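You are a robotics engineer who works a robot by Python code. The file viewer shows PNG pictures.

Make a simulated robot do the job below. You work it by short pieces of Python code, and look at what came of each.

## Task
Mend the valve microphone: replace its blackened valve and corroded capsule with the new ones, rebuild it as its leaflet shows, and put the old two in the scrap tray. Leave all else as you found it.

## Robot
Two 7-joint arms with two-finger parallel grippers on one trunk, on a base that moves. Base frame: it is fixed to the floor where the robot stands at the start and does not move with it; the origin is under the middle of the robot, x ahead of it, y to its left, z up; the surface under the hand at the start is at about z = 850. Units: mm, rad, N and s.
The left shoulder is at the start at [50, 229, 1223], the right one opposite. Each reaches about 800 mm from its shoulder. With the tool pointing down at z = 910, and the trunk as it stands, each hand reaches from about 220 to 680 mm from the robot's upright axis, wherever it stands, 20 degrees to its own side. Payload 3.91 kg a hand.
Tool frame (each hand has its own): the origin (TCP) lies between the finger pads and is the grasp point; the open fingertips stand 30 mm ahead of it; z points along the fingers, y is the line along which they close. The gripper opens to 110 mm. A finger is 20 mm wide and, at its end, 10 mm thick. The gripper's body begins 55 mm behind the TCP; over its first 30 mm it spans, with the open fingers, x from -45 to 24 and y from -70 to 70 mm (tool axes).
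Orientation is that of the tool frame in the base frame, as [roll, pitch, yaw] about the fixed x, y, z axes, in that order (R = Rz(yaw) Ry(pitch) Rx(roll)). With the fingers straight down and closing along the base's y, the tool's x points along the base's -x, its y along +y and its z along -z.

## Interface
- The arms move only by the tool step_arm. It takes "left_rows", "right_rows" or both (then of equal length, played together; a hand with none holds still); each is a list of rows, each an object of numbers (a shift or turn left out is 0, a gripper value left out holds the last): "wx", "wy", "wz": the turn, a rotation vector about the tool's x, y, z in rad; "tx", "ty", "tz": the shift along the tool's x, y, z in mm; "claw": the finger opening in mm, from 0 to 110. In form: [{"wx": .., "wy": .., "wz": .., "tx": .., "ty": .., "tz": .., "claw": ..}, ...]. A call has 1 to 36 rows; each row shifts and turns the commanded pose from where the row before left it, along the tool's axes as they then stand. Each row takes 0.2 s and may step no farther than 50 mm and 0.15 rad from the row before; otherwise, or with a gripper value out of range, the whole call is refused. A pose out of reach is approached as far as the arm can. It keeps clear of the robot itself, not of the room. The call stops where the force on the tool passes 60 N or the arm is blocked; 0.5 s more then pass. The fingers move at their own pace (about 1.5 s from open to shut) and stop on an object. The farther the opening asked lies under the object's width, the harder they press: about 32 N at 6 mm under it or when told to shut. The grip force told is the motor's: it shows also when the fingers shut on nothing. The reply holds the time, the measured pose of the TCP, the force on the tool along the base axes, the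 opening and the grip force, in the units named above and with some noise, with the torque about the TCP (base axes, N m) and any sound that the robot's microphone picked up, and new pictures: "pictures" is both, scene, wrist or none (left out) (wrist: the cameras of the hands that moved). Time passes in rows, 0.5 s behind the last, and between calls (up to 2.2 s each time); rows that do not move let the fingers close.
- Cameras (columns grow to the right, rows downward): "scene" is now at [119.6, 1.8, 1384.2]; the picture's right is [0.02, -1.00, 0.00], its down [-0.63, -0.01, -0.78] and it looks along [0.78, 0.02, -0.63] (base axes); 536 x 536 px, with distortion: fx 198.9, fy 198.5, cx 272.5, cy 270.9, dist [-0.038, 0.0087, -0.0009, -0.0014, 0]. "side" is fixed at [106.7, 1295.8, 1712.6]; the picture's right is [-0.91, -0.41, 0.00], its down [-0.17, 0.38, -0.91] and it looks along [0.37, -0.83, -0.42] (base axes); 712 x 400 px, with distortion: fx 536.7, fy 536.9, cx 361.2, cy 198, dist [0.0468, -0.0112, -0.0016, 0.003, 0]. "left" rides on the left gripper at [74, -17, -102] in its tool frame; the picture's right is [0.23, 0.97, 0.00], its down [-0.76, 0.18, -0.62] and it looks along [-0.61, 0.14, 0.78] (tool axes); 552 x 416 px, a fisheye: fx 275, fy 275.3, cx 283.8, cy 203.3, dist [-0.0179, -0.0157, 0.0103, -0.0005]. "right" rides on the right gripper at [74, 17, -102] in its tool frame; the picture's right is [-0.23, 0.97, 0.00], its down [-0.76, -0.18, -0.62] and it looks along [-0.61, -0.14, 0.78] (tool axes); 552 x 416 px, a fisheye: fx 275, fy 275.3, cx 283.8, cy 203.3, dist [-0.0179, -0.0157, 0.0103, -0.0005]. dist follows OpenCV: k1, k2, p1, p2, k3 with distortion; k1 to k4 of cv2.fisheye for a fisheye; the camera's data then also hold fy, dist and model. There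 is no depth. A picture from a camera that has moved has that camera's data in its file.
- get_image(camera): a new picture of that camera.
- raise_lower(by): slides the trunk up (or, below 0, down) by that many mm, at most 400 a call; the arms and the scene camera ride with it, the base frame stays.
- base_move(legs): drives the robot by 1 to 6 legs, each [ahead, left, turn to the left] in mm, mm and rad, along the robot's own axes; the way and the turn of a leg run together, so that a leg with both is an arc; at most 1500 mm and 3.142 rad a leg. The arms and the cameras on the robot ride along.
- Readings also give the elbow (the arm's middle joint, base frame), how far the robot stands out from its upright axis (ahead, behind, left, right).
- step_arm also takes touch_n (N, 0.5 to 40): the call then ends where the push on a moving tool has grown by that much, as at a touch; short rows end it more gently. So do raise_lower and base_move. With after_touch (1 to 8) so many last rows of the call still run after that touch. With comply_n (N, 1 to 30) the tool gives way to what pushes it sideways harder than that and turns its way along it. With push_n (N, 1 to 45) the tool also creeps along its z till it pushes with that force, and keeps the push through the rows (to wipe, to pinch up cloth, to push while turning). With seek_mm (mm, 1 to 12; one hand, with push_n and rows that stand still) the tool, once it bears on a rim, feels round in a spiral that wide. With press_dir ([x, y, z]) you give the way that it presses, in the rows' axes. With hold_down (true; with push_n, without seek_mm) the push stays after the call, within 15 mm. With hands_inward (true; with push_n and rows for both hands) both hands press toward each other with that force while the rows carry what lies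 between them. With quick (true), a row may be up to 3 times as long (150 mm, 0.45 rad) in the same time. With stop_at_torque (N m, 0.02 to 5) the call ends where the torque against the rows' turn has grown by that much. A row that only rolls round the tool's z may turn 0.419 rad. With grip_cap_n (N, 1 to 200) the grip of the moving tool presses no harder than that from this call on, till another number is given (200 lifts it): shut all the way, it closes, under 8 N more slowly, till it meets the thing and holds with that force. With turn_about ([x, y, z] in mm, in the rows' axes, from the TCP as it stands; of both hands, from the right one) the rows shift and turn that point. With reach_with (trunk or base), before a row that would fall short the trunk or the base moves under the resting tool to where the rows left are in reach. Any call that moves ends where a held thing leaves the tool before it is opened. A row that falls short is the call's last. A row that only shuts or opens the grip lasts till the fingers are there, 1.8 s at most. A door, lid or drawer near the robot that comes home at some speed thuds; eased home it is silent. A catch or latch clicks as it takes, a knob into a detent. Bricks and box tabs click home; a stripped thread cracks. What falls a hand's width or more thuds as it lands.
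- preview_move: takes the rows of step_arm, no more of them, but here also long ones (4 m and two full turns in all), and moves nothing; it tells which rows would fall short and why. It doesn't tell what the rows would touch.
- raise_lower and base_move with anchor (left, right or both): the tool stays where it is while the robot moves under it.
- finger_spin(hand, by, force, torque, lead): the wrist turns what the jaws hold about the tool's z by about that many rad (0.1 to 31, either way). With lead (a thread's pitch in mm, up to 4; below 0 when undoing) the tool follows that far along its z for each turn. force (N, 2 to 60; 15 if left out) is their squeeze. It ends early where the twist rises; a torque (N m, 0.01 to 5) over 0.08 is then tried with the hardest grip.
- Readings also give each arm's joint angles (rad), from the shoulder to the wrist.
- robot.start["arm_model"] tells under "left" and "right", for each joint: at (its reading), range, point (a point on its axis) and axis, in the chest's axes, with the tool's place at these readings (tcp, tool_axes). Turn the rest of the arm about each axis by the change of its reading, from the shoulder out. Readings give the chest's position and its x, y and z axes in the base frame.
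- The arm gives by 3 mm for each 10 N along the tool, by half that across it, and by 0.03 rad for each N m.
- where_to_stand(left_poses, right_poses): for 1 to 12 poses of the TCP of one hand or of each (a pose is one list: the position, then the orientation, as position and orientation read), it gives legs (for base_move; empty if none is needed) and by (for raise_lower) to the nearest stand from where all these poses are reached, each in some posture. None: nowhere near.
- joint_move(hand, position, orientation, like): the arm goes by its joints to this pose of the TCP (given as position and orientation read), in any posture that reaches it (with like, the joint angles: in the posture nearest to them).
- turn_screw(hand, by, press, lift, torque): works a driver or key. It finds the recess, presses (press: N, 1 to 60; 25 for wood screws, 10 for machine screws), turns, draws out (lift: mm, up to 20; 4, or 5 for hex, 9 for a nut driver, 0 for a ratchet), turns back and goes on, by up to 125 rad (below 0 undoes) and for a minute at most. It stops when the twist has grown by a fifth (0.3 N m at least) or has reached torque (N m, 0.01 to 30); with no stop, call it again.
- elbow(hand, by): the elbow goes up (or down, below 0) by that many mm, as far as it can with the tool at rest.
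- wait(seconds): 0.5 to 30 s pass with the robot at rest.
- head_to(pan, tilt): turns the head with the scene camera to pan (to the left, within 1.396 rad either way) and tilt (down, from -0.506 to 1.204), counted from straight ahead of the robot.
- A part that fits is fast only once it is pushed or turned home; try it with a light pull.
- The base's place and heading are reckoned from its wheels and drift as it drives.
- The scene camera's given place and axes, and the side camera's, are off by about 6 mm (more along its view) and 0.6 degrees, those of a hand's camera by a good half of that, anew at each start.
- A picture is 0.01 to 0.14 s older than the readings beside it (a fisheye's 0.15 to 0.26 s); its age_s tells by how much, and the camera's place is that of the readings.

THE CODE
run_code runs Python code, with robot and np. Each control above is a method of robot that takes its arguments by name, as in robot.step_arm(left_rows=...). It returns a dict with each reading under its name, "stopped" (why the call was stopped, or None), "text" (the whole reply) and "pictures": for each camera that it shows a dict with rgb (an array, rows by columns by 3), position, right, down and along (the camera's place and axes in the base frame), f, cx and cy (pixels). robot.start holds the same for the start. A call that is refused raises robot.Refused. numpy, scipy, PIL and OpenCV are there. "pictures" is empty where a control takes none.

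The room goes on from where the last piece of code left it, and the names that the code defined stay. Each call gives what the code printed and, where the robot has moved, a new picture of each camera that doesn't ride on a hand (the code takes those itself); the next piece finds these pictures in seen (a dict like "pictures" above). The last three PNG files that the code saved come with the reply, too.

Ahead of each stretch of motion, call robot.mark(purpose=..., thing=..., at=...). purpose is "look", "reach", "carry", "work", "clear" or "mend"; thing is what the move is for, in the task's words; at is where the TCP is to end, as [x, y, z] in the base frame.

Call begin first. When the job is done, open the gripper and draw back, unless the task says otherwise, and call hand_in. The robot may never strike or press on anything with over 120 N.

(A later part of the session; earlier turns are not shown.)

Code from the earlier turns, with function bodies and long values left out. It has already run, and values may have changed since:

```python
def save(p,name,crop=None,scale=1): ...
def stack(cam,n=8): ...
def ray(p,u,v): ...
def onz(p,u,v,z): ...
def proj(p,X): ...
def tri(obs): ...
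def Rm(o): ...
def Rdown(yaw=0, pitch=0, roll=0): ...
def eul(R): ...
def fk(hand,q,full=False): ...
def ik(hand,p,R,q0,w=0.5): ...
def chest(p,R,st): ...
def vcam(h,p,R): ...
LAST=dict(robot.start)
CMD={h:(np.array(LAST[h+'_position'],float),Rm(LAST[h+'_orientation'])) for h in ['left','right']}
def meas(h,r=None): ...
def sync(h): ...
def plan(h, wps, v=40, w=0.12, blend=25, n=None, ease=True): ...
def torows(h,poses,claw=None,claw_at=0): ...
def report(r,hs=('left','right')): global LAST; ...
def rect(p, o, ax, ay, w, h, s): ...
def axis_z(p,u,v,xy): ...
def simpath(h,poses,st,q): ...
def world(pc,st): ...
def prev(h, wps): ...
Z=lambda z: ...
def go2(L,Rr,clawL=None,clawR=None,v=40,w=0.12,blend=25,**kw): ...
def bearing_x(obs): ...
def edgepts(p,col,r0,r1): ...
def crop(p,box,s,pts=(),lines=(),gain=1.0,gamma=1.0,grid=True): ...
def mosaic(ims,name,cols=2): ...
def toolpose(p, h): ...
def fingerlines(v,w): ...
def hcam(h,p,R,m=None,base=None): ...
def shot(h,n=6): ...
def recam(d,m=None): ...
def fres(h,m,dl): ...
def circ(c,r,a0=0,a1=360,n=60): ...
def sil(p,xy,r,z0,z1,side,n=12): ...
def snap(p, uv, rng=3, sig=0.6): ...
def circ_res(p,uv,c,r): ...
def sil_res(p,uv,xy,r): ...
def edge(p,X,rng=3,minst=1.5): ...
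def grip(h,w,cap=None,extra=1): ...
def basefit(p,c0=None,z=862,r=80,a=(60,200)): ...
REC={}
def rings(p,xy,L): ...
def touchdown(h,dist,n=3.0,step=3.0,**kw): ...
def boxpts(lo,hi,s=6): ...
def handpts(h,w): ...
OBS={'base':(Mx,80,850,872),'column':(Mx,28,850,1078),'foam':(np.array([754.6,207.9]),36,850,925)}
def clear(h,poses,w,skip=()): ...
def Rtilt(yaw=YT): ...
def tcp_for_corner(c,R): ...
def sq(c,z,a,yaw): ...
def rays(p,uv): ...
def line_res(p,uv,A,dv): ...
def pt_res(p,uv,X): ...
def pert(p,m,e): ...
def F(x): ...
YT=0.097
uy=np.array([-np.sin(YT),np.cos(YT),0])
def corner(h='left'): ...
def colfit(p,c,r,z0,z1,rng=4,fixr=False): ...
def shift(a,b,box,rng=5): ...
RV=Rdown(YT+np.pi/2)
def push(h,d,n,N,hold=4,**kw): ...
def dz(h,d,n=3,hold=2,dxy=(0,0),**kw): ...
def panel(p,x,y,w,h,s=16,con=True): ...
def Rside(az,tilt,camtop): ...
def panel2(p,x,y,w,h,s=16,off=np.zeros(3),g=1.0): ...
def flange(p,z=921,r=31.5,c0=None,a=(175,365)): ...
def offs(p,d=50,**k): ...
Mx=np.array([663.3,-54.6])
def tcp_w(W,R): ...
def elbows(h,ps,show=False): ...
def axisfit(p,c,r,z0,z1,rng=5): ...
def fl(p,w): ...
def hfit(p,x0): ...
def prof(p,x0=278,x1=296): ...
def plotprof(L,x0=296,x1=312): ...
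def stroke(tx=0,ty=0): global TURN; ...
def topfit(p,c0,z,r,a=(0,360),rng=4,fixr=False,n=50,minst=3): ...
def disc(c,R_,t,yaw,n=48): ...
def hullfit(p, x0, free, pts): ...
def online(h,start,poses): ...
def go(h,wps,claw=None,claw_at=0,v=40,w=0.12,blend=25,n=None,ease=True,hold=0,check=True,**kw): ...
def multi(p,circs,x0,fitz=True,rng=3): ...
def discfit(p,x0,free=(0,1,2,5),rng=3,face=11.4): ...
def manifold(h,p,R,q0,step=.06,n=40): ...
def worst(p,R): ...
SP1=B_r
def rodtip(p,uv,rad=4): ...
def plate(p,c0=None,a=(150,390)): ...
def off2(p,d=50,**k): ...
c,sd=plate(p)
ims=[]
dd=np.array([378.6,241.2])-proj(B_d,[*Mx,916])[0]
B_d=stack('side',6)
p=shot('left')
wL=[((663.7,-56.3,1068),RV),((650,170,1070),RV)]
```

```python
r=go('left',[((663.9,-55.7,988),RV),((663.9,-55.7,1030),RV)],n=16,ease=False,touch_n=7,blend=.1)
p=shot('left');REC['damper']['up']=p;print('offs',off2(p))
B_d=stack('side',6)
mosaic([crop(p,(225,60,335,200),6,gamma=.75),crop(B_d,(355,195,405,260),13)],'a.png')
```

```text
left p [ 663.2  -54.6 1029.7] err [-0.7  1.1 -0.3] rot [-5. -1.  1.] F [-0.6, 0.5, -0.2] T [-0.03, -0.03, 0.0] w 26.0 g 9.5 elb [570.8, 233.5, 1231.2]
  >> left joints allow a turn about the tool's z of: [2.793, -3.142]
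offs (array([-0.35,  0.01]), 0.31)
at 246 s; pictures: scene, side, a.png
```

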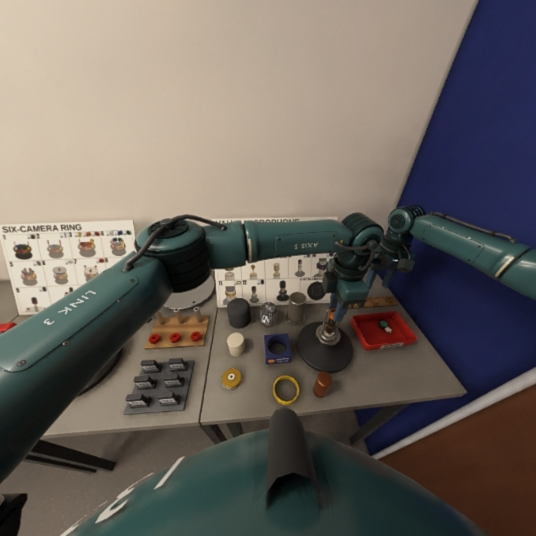

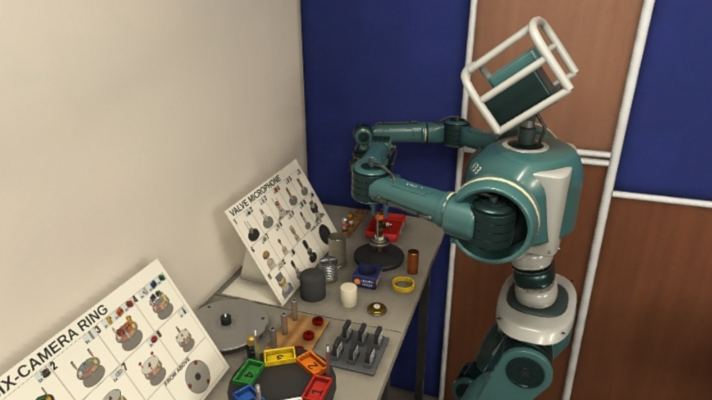

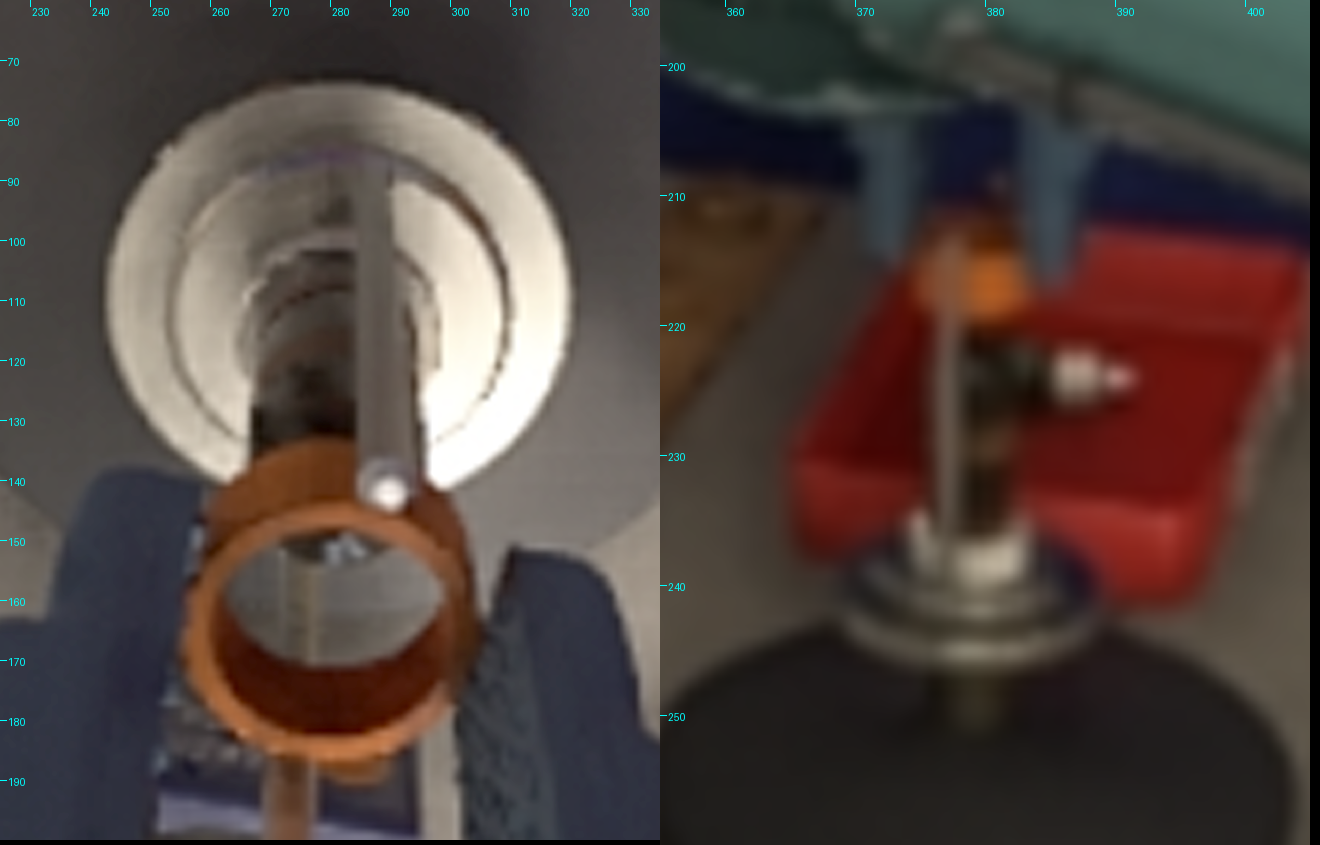

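```python
wL=[((663.7,-56,1070),RV),((650,170,1072),RV)]
wR=[((800,-190,1040),Rdown(0.3)),((760,-120,1075),Rdown(1.0)),((663,-54,1078),RV),((663,-54,1052),RV)]
ps=plan('right',wR);a=plan('left',wL,v=[20,40],blend=12);n=len(ps)+3;a+=[a[-1]]*(n-len(a));b=[CMD['right']]*3+ps
rows=dict(left_rows=torows('left',a),right_rows=torows('right',b,34))
t=robot.preview_move(**rows)['text'];assert 'every row' in t,t
robot.mark(purpose='reach',thing='blackened valve',at=[663,-54,1052])
r=robot.step_arm(**rows);CMD['left']=a[-1];CMD['right']=b[-1];report(r)
p=B_r=shot('right');REC['valve0']=dict(above=p);REC['damper']['held']=shot('left')
print('offs',off2(p),p['tcp'])
B_s=stack('scene',6);B_d=stack('side',6)
mosaic([crop(B_s,(305,290,355,350),13),crop(B_d,(355,200,405,260),13)],'b.png')
crop(p,(230,55,340,195),7,gamma=.75).save('a.png')
```

```text
left p [ 647.7  172.  1073.7] err [-2.3  2.   1.7] rot [-5. -1.  1.] F [-1.0, 0.6, -0.6] T [0.0, -0.03, -0.03] w 26.0 g 9.5 elb [547.6, 455.8, 1250.0]
right p [ 660.   -54.6 1051.2] err [-3.  -0.6 -0.8] rot [ 1. -2.  3.] F [-0.4, 0.6, 0.4] T [0.02, -0.04, -0.01] w 34.4 g 0.2 elb [526.3, -322.0, 1215.6]
  >> left joints allow a turn about the tool's z of: [2.793, -3.142] | right joints allow a turn about the tool's z of: [3.491, -2.443]
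offs (array([-2.42,  1.94]), 0.25) [ 660.   -54.6 1051.2]
at 250 s; pictures: scene, side, b.png, a.png
```

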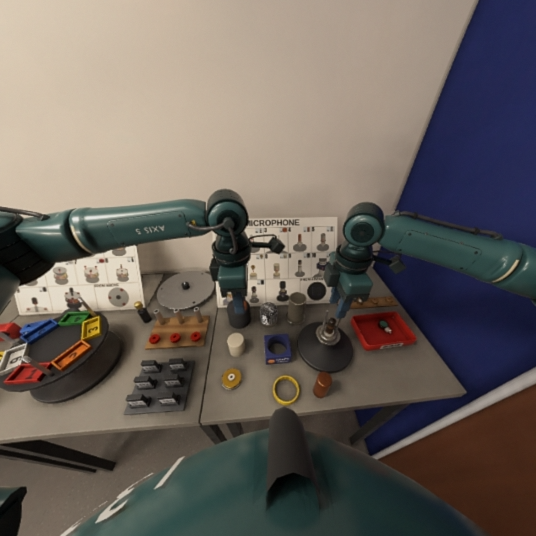

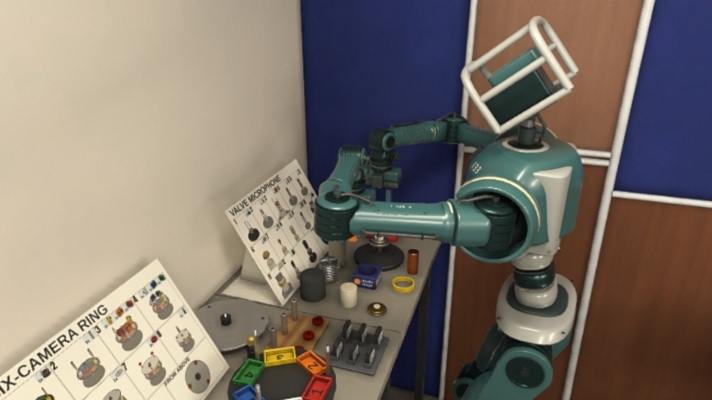

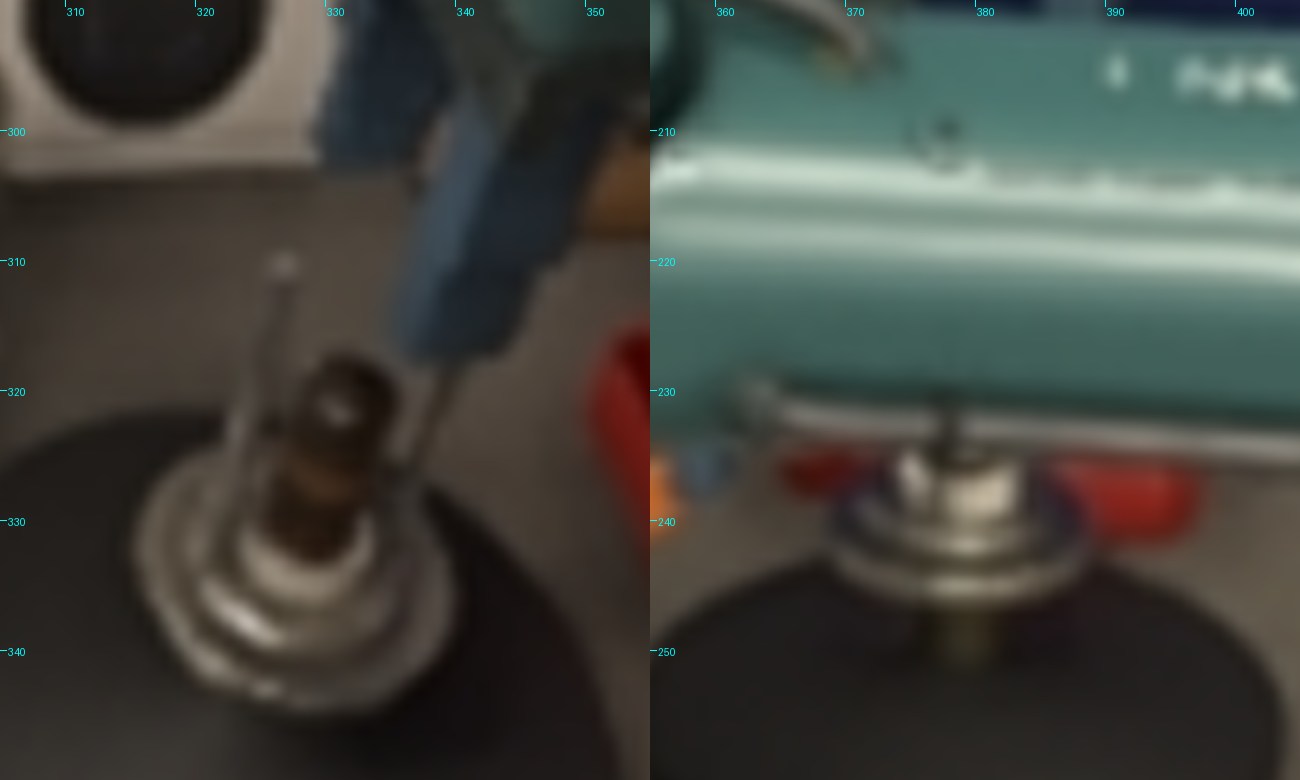

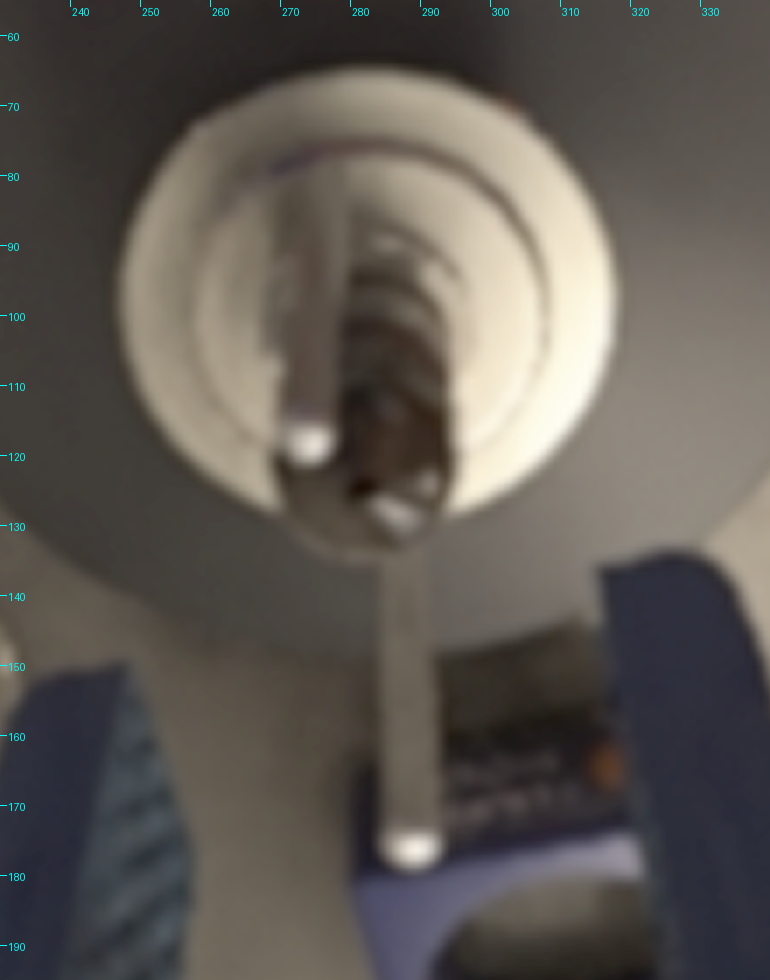

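```python
for z in (1014,1016,1018):
    a,b=onz(p,273.8,118,z),onz(p,288.7,176,z);print(z,(a+b)/2,np.linalg.norm(a-b),np.arctan2(*(b-a)[1::-1])-np.pi/2)
print(plate(p),topfit(p,Mx,916,31.45,a=(150,390))[:2])
robot.mark(purpose='reach',thing='blackened valve',at=[664,-55.5,980])
r=go('right',[((664.8,-55.6,1035),RV),((664.8,-55.6,981),RV)],v=18,blend=5,hold=1)
p=B_r=shot('right');REC['valve0']['open']=p
print('offs',off2(p),p['tcp'])
c,_=plate(p)
crop(p,(220,75,350,225),6.5,gamma=.75,lines=[proj(p,circ((*c,z),r_)) for z,r_ in [(916,31.45),(935,12.8),(935,9.4),(975,9.4)]]).save('a.png')
```

```text
1014 [ 661.87  -56.88 1014.  ] 38.38172889054171 0.09252637242073258
1016 [ 661.72  -57.9  1016.  ] 37.83221749127356 0.0925263724207328
1018 [ 661.56  -58.93 1018.  ] 37.282706092005434 0.09252637242073303
(array([662.54, -56.48]), 0.25) (array([662.5 , -56.74,  31.18]), 0.21)
right p [664.7 -56.4 982. ] err [-0.1 -0.8  1. ] rot [ 0. -4. -0.] F [0.4, 0.7, -0.3] T [0.0, 0.01, -0.01] w 34.4 g 0.0 elb [520.6, -322.0, 1181.7]
  >> right joints allow a turn about the tool's z of: [3.491, -2.443]
offs (array([0.93, 0.35]), 0.4) [664.7 -56.4 982. ]
at 252 s; pictures: scene, side, a.png
```

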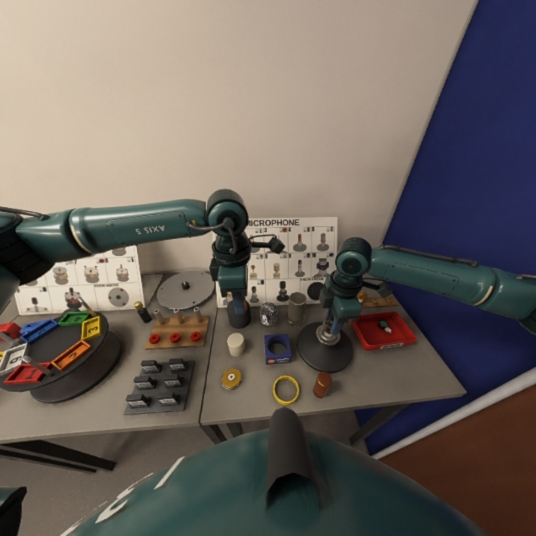

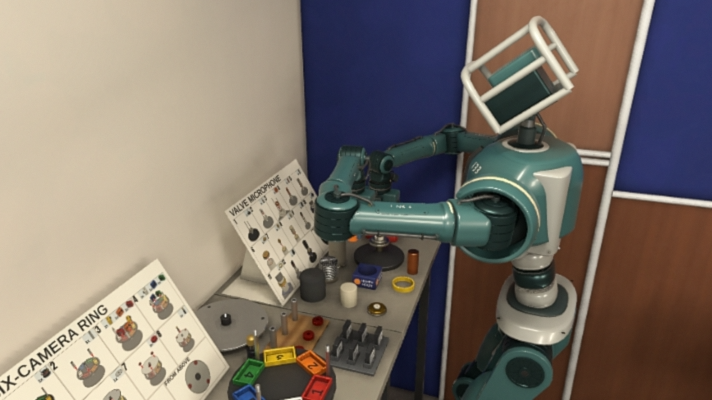

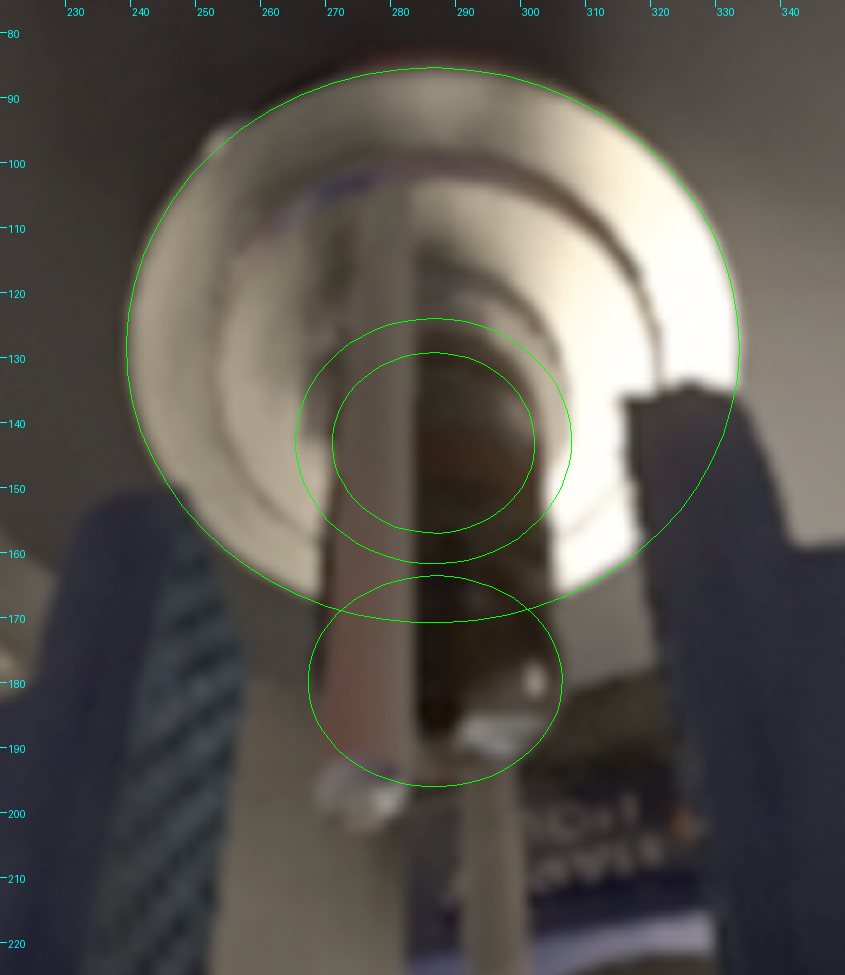

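```python
d_=RV.T@np.array([-.7,-.2,0])
r=robot.step_arm(right_rows=[dict(tx=float(d_[0]),ty=float(d_[1]),claw=26),dict(claw=0),dict()],grip_cap_n=18);CMD['right']=(CMD['right'][0]+RV@d_,RV);report(r,['right'])
p=shot('right');REC['valve0'].update(mic=meas('right'),img=p,w=LAST['right_gripper_width'],cmd=CMD['right']);print('offs',off2(p))
robot.mark(purpose='work',thing='blackened valve',at=[664,-55.8,1000])
c=CMD['right'][0].copy()
r=go('right',[(c+Z(20),RV)],n=10,ease=False,touch_n=10)
p=shot('right');REC['valve0']['up']=p;B_s=stack('scene',6);print('offs',off2(p))
mosaic([crop(REC['valve0']['img'],(220,75,350,225),6,gamma=.75),crop(p,(220,75,350,225),6,gamma=.75)],'a.png')
crop(B_s,(305,290,355,350),13).save('b.png')
```

```text
right p [663.5 -55.  981.7] err [-0.6  0.8  0.7] rot [-1.  1.  1.] F [-2.9, -0.4, 0.2] T [0.01, -0.06, -0.02] w 18.7 g 15.9 elb [524.2, -318.4, 1179.0]
  >> right joints allow a turn about the tool's z of: [3.491, -2.443]
offs (array([-0.21, -0.28]), 0.38)
right p [ 664.4  -55.3 1003.6] err [0.3 0.5 2.6] rot [-1.  1.  1.] F [0.0, -1.1, 0.3] T [-0.03, 0.01, -0.01] w 18.7 g 15.4 elb [524.5, -321.3, 1195.3]
  >> right joints allow a turn about the tool's z of: [3.491, -2.443] | heard: pop
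offs (array([ 0.2 , -1.29]), 0.44)
at 255 s; pictures: scene, side, a.png, b.png
```

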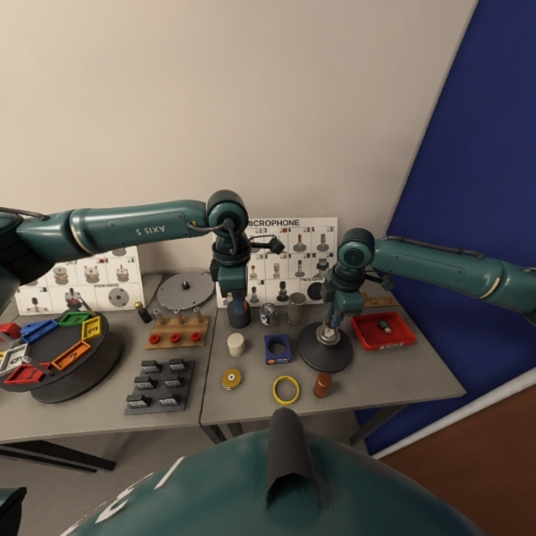

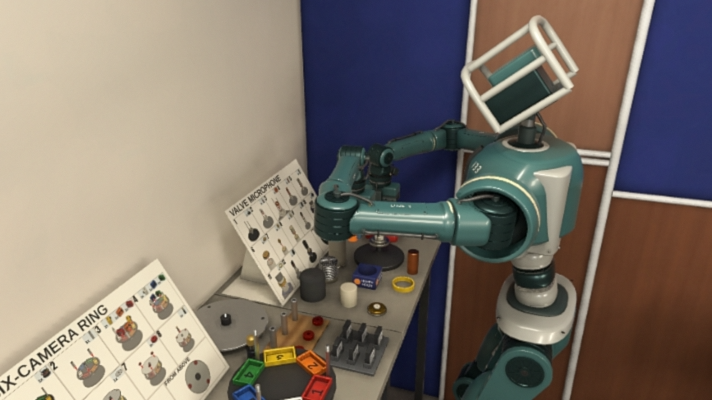

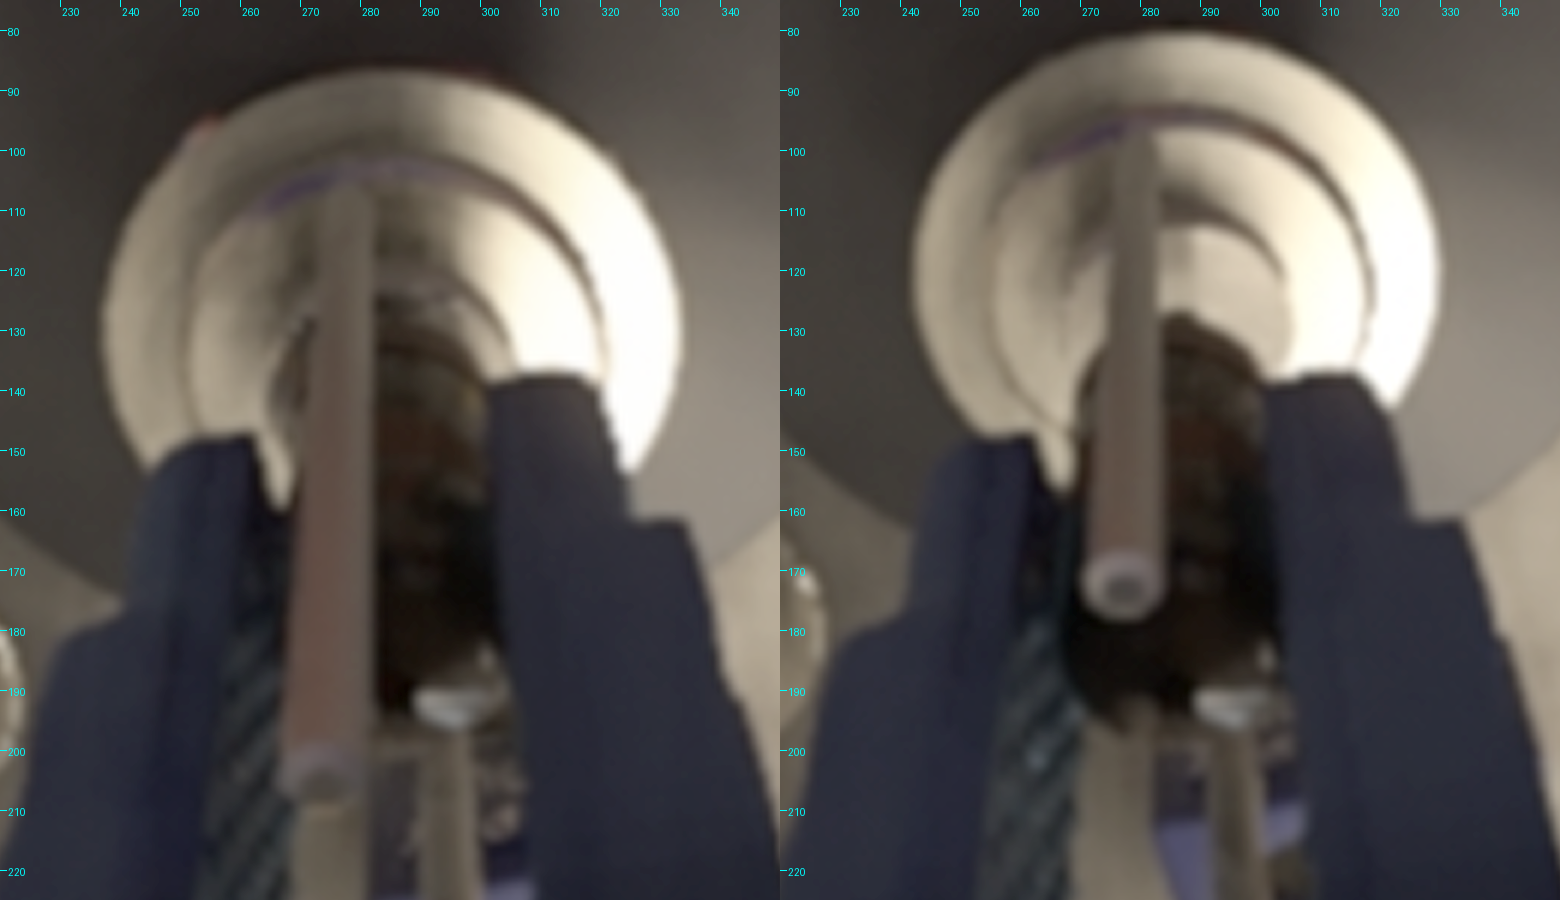

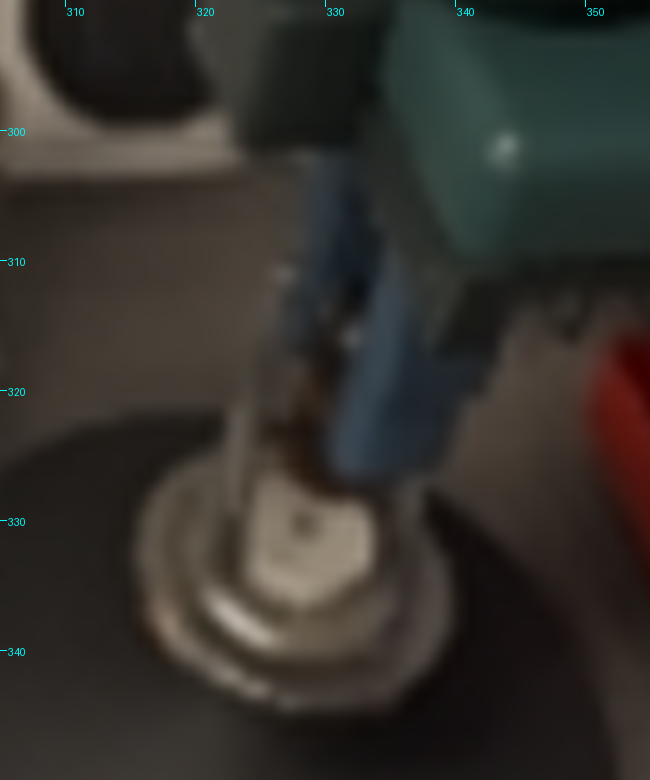

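```python
p=SP1
cc=onz(p,228,49,866);print('old capsule',cc,onz(p,211,20,860))
vN=onz(p,346,127,866);cN=onz(p,289,137,866);print(vN,cN)
OBS['valveN']=(vN[:2],13,850,922);OBS['capsN']=(cN[:2],16,850,910)
OBS['column']=(np.array(Mx),23,850,1016);OBS['plate']=(np.array(Mx),32,850,922)
for yaw,pit,tip in [(0.9,-0.8,(688,-226)),(0.7,-0.8,(682,-220)),(0.5,-0.75,(678,-212)),(1.0,-0.7,(695,-228)),(0.7,-0.65,(682,-220))]:
    R_=Rdown(yaw,pit);tg_=np.array([*tip,855])-R_[:,2]*58
    wR=[(CMD['right'][0]*[1,1,0]+Z(1088),RV),((735,-120,1075),Rdown((yaw+1.67)/2,-0.3)),(tg_+[10,0,90],R_),(tg_,R_)]
    ps=plan('right',wR);print(yaw,pit,tg_.round(),elbows('right',ps),clear('right',ps[4:],32,skip=('tray',)))
    print('   ',robot.preview_move(right_rows=torows('right',ps))['text'])
```

```text
old capsule [ 734.92 -255.88  866.  ] [ 704.98 -267.14  860.  ]
[ 822.82 -159.14  866.  ] [ 827.84 -214.67  866.  ]
0.9 -0.8 [ 714. -193.  895.] ('elbow end [ 567. -221. 1164.], wall margin 2, low 1164, err 0.0', np.float64(1.7408051997058465)) {('body', 'valveN'): -3.8, ('body', 'capsN'): 17.4, ('body', 'plate'): 23.9, ('wrist', 'valveN'): 17.8, ('fing', 'table'): 17.3}
    every row is in reach
0.7 -0.8 [ 714. -193.  895.] ('elbow end [ 570. -208. 1164.], wall margin 2, low 1164, err 0.0', np.float64(1.7395630270589777)) {('body', 'valveN'): 0.4, ('body', 'capsN'): 4.0, ('wrist', 'valveN'): 14.2, ('fing', 'table'): 17.3}
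    every row is in reach
0.5 -0.75 [ 713. -193.  897.] ('elbow end [ 568. -218. 1162.], wall margin 2, low 1162, err 0.0', np.float64(1.7440181541215907)) {('body', 'valveN'): 11.5, ('body', 'capsN'): 1.6, ('wrist', 'valveN'): 21.8, ('fing', 'table'): 18.7}
    every row is in reach
1.0 -0.7 [ 715. -197.  899.] ('elbow end [ 555. -254. 1161.], wall margin 2, low 1161, err 0.0', np.float64(1.7423039121729857)) {('body', 'valveN'): -0.4, ('body', 'capsN'): 24.0, ('body', 'plate'): 19.8, ('fing', 'table'): 20.0}
    every row is in reach
0.7 -0.65 [ 709. -197.  901.] ('elbow end [ 553. -260. 1163.], wall margin 2, low 1163, err 0.0', np.float64(1.7439587009103548)) {('body', 'valveN'): 21.3, ('body', 'capsN'): 10.2, ('fing', 'table'): 21.2}
    every row is in reach
at 255 s; pictures: scene, side
```

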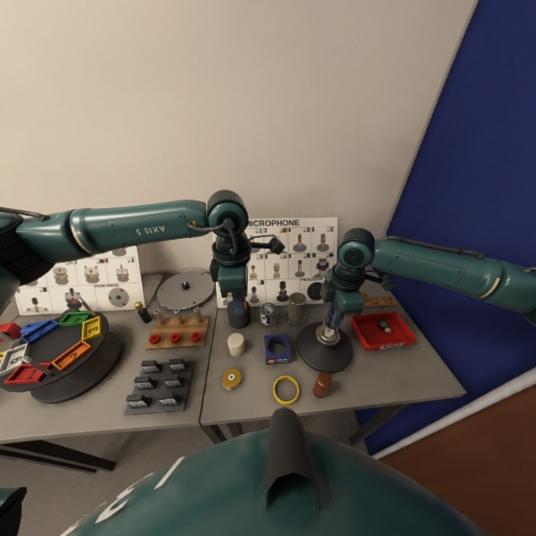

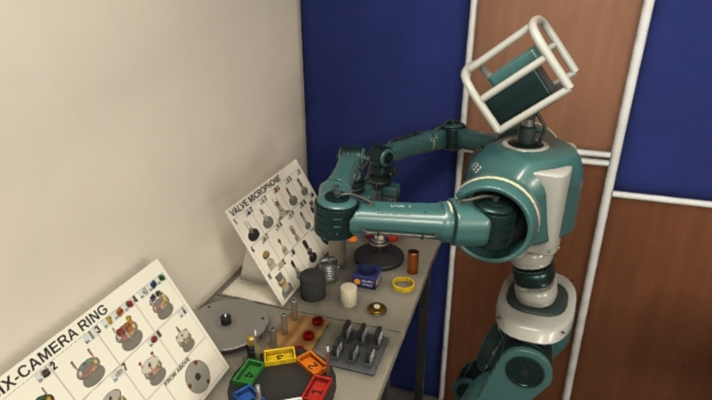

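```python
yaw,pit,tip=0.85,-0.6,(681,-230)
RS2=R_=Rdown(yaw,pit);tg_=np.array([*tip,855])-R_[:,2]*58
wR=[(CMD['right'][0]*[1,1,0]+Z(1092),RV),((735,-120,1075),Rdown((yaw+1.67)/2,-0.3)),(tg_+[10,0,90],R_),(tg_+Z(10),R_)]
ps=plan('right',wR,v=[25,40,40,25],blend=12);e_=elbows('right',ps);c_=clear('right',ps[5:]+[(tg_,R_)],32,skip=('tray',));print(tg_.round(),e_,c_)
assert min(c_.values())>12 and e_[1]>0
robot.mark(purpose='carry',thing='blackened valve',at=[float(x) for x in tg_.round()])
r=go('right',wR,v=[25,40,40,25],blend=12)
REC['valve0']['held']=shot('right')
r=touchdown('right',20,n=2.0,step=2.5)
B_r=shot('right');B_s=stack('scene',6)
crop(B_r,(100,0,460,300),3,gamma=.75).save('a.png');crop(B_s,(340,275,430,360),10,gamma=.75).save('b.png')
```

```text
[ 703. -205.  903.] ('elbow end [ 540. -288. 1165.], wall margin 2, low 1165, err 0.0', np.float64(1.7449422606278517)) {('body', 'capsN'): 19.8, ('fing', 'table'): 22.5}
right p [ 702.7 -205.5  912.8] err [ 0.09 -0.1  -0.07] rot [-0.  3.  9.] F [0.4, 0.7, -0.2] T [0.01, 0.01, -0.02] w 18.7 g 15.4 elb [548.1, -278.8, 1195.3]
  >> right joints allow a turn about the tool's z of: [3.142, -2.793]
STOPPED: stopped in row 6 (right hand): the force on the tool changed by as much as was asked; the commanded pose now lies on the row's line, as far along as the tool got
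right p [ 703.2 -205.4  903.3] err [ 0.59 -0.    0.  ] rot [ 1. -0. 10.] F [0.0, 0.2, -1.0] T [-0.05, -0.02, -0.02] w 18.7 g 15.7 elb [550.3, -279.6, 1188.8]
  >> right joints allow a turn about the tool's z of: [3.142, -2.793] | stopped in row 6 (right hand): the force on the tool changed by as much as was asked; the commanded pose now lies on the row's line, as far along as the tool got
at 261 s; pictures: scene, side, a.png, b.png
```

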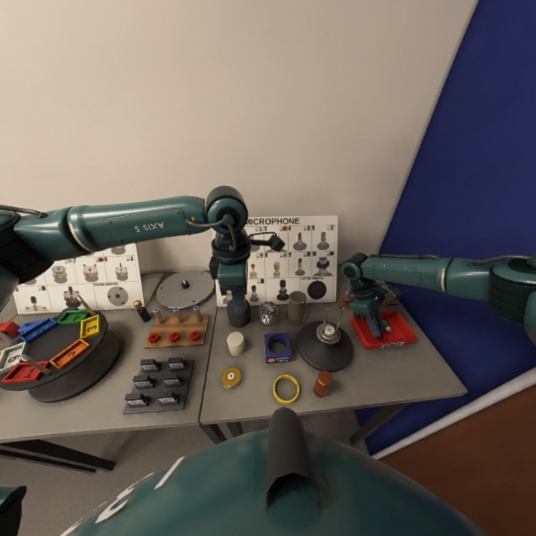

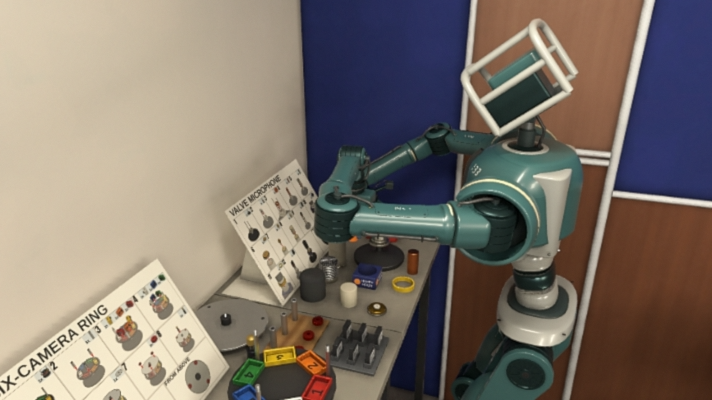

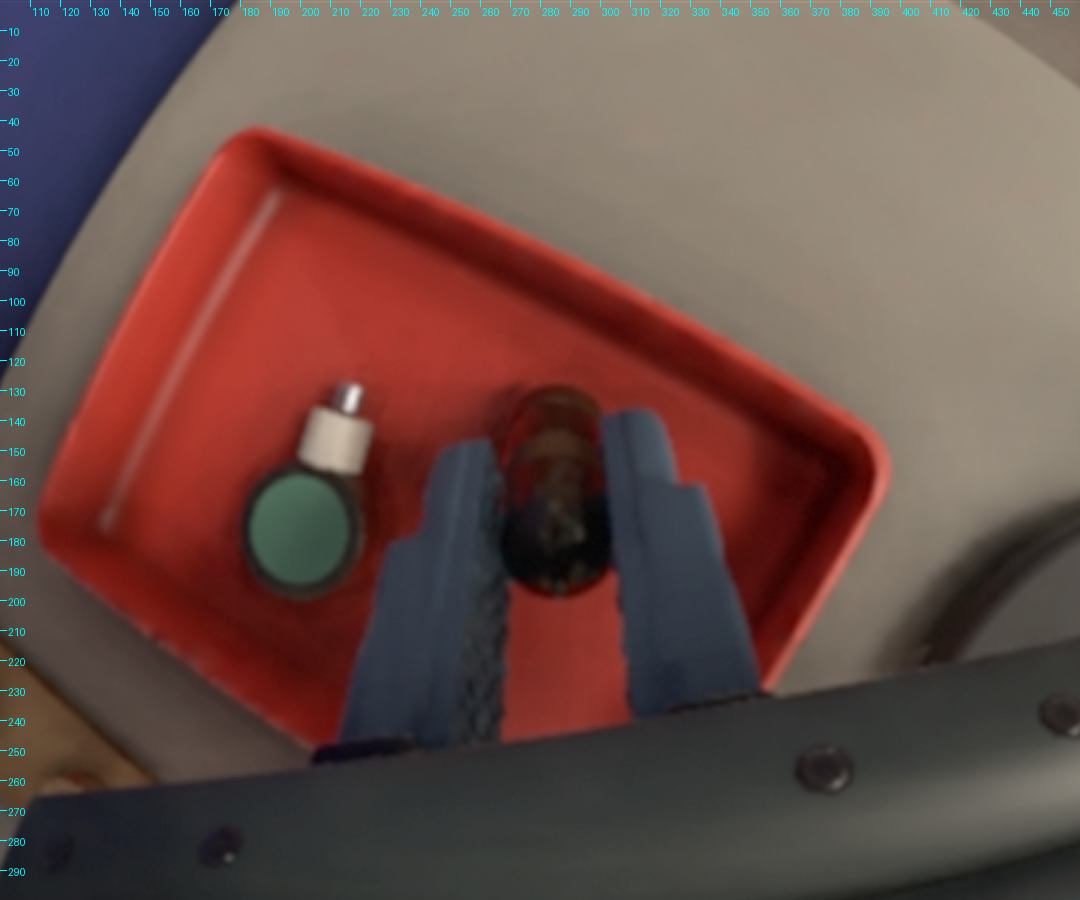

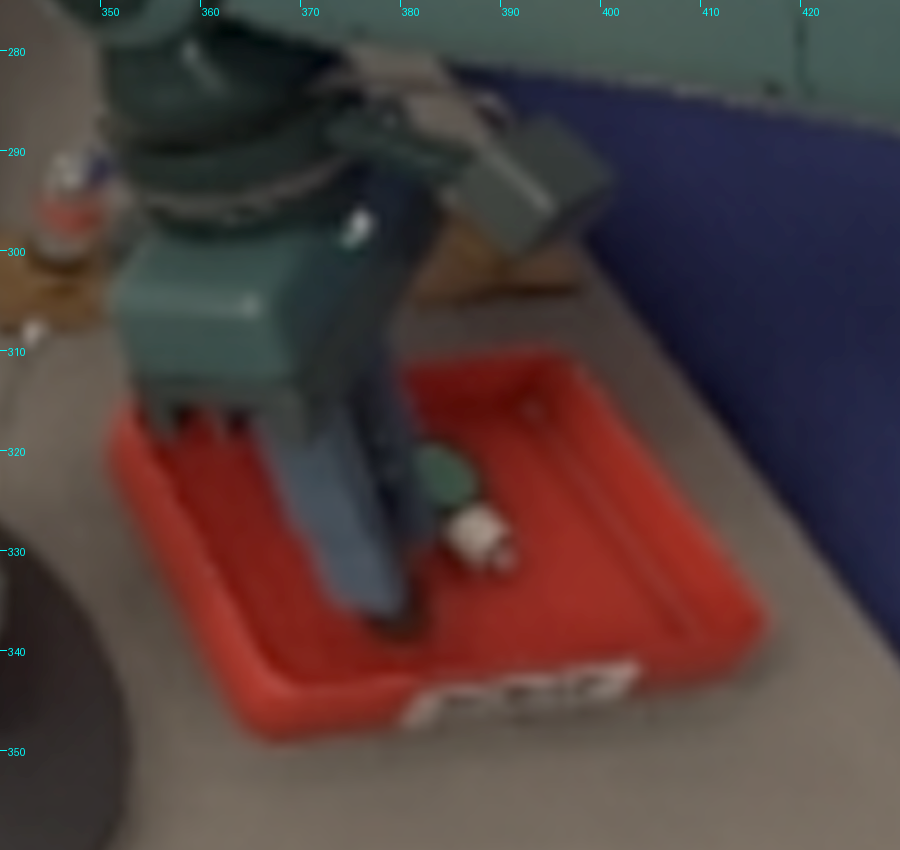

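```python
for yaw in (YT,0.6,0.85,1.2,YT+np.pi/2):
    print(yaw,clear('right',[(np.array([823,-159,915.]),Rdown(yaw))],34,skip=('valveN',)),worst((823,-159,915),Rdown(yaw)))
RN=Rdown(0.85)
wR=[(CMD['right'][0]+[5,0,60],RS2),((790,-170,995),Rdown(0.85,-0.15)),((823,-159,975),RN)]
ps=plan('right',wR);e_=elbows('right',ps);c_=clear('right',ps,34,skip=('tray',));print(e_,c_)
print(robot.preview_move(right_rows=torows('right',ps))['text'])
```

```text
0.097 {('fing', 'capsN'): 1.9} [ 549. -269. 1161.]
0.6 {('fing', 'capsN'): 4.5} [ 549. -269. 1162.]
0.85 {('fing', 'capsN'): 12.7} [ 549. -269. 1164.]
1.2 {('body', 'leaflet'): 19.5, ('fing', 'tray'): 23.9, ('fing', 'capsN'): 24.1} [ 549. -269. 1164.]
1.6677963267948965 {('body', 'leaflet'): 15.3, ('fing', 'tray'): 17.5, ('fing', 'leaflet'): 23.3} [ 550. -269. 1166.]
('elbow end [ 551. -278. 1214.], wall margin 31, low 1197, err 0.0', np.float64(31.376657345518765)) {('fing', 'valveN'): 23.4}
every row is in reach
at 261 s; pictures: scene, side
```

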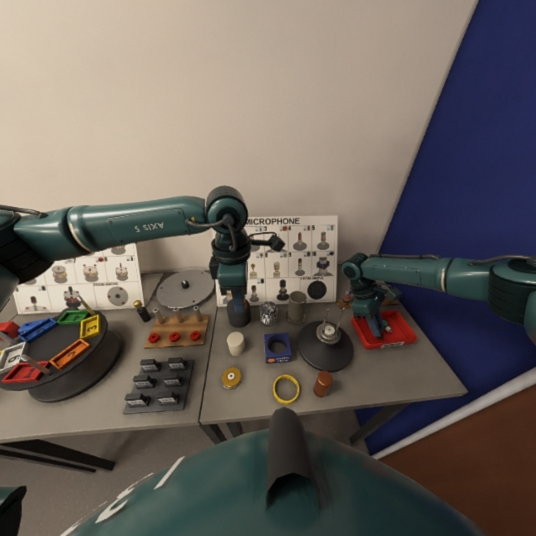

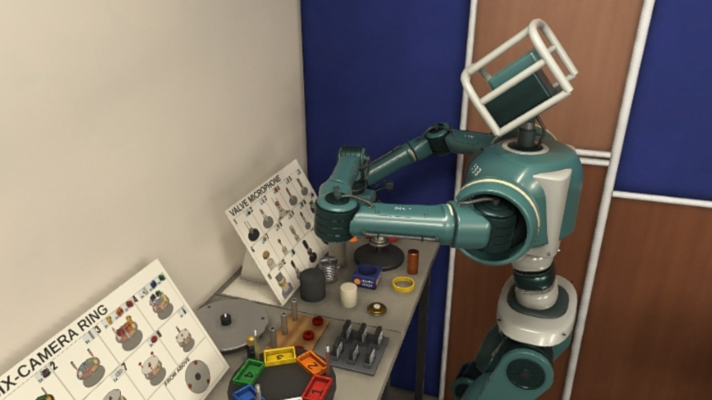

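```python
RN=Rdown(1.1)
robot.mark(purpose='clear',thing='blackened valve',at=[708,-205,960])
grip('right',34,extra=0)
wR=[(CMD['right'][0]+[5,0,60],RS2),((790,-170,995),Rdown(1.0,-0.15)),((823,-159,975),RN)]
ps=plan('right',wR);e_=elbows('right',ps);c_=clear('right',ps,34,skip=('tray',));print(e_,c_);assert e_[1]>0 and min(c_.values())>12
robot.mark(purpose='reach',thing='new valve',at=[823,-159,916])
r=go('right',wR,hold=1)
SP2=B_r=shot('right');B_s=stack('scene',6)
crop(B_r,(170,0,400,230),4.5,gamma=.75).save('a.png');crop(B_s,(335,275,425,360),10,gamma=.75).save('b.png');crop(SP1,(260,100,380,190),8,gamma=.75).save('c.png')
```

```text
right p [ 703.2 -205.4  903.3] err [ 0.59 -0.    0.  ] rot [ 1. -0. 10.] F [0.2, 0.4, -0.3] T [-0.04, 0.0, -0.02] w 33.4 g 0.0 elb [550.3, -279.6, 1188.8]
  >> right joints allow a turn about the tool's z of: [3.142, -2.793]
('elbow end [ 551. -278. 1214.], wall margin 30, low 1198, err 0.0', np.float64(30.279468079299818)) {('fing', 'valveN'): 23.3}
right p [ 820.9 -159.8  975.7] err [-2.1 -0.8  0.7] rot [-3. -3. -1.] F [-0.2, -1.6, 0.2] T [-0.02, 0.01, 0.01] w 33.4 g 0.1 elb [551.1, -281.4, 1210.7]
  >> right joints allow a turn about the tool's z of: [3.665, -2.269]
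at 264 s; pictures: scene, side, a.png, b.png, c.png
```

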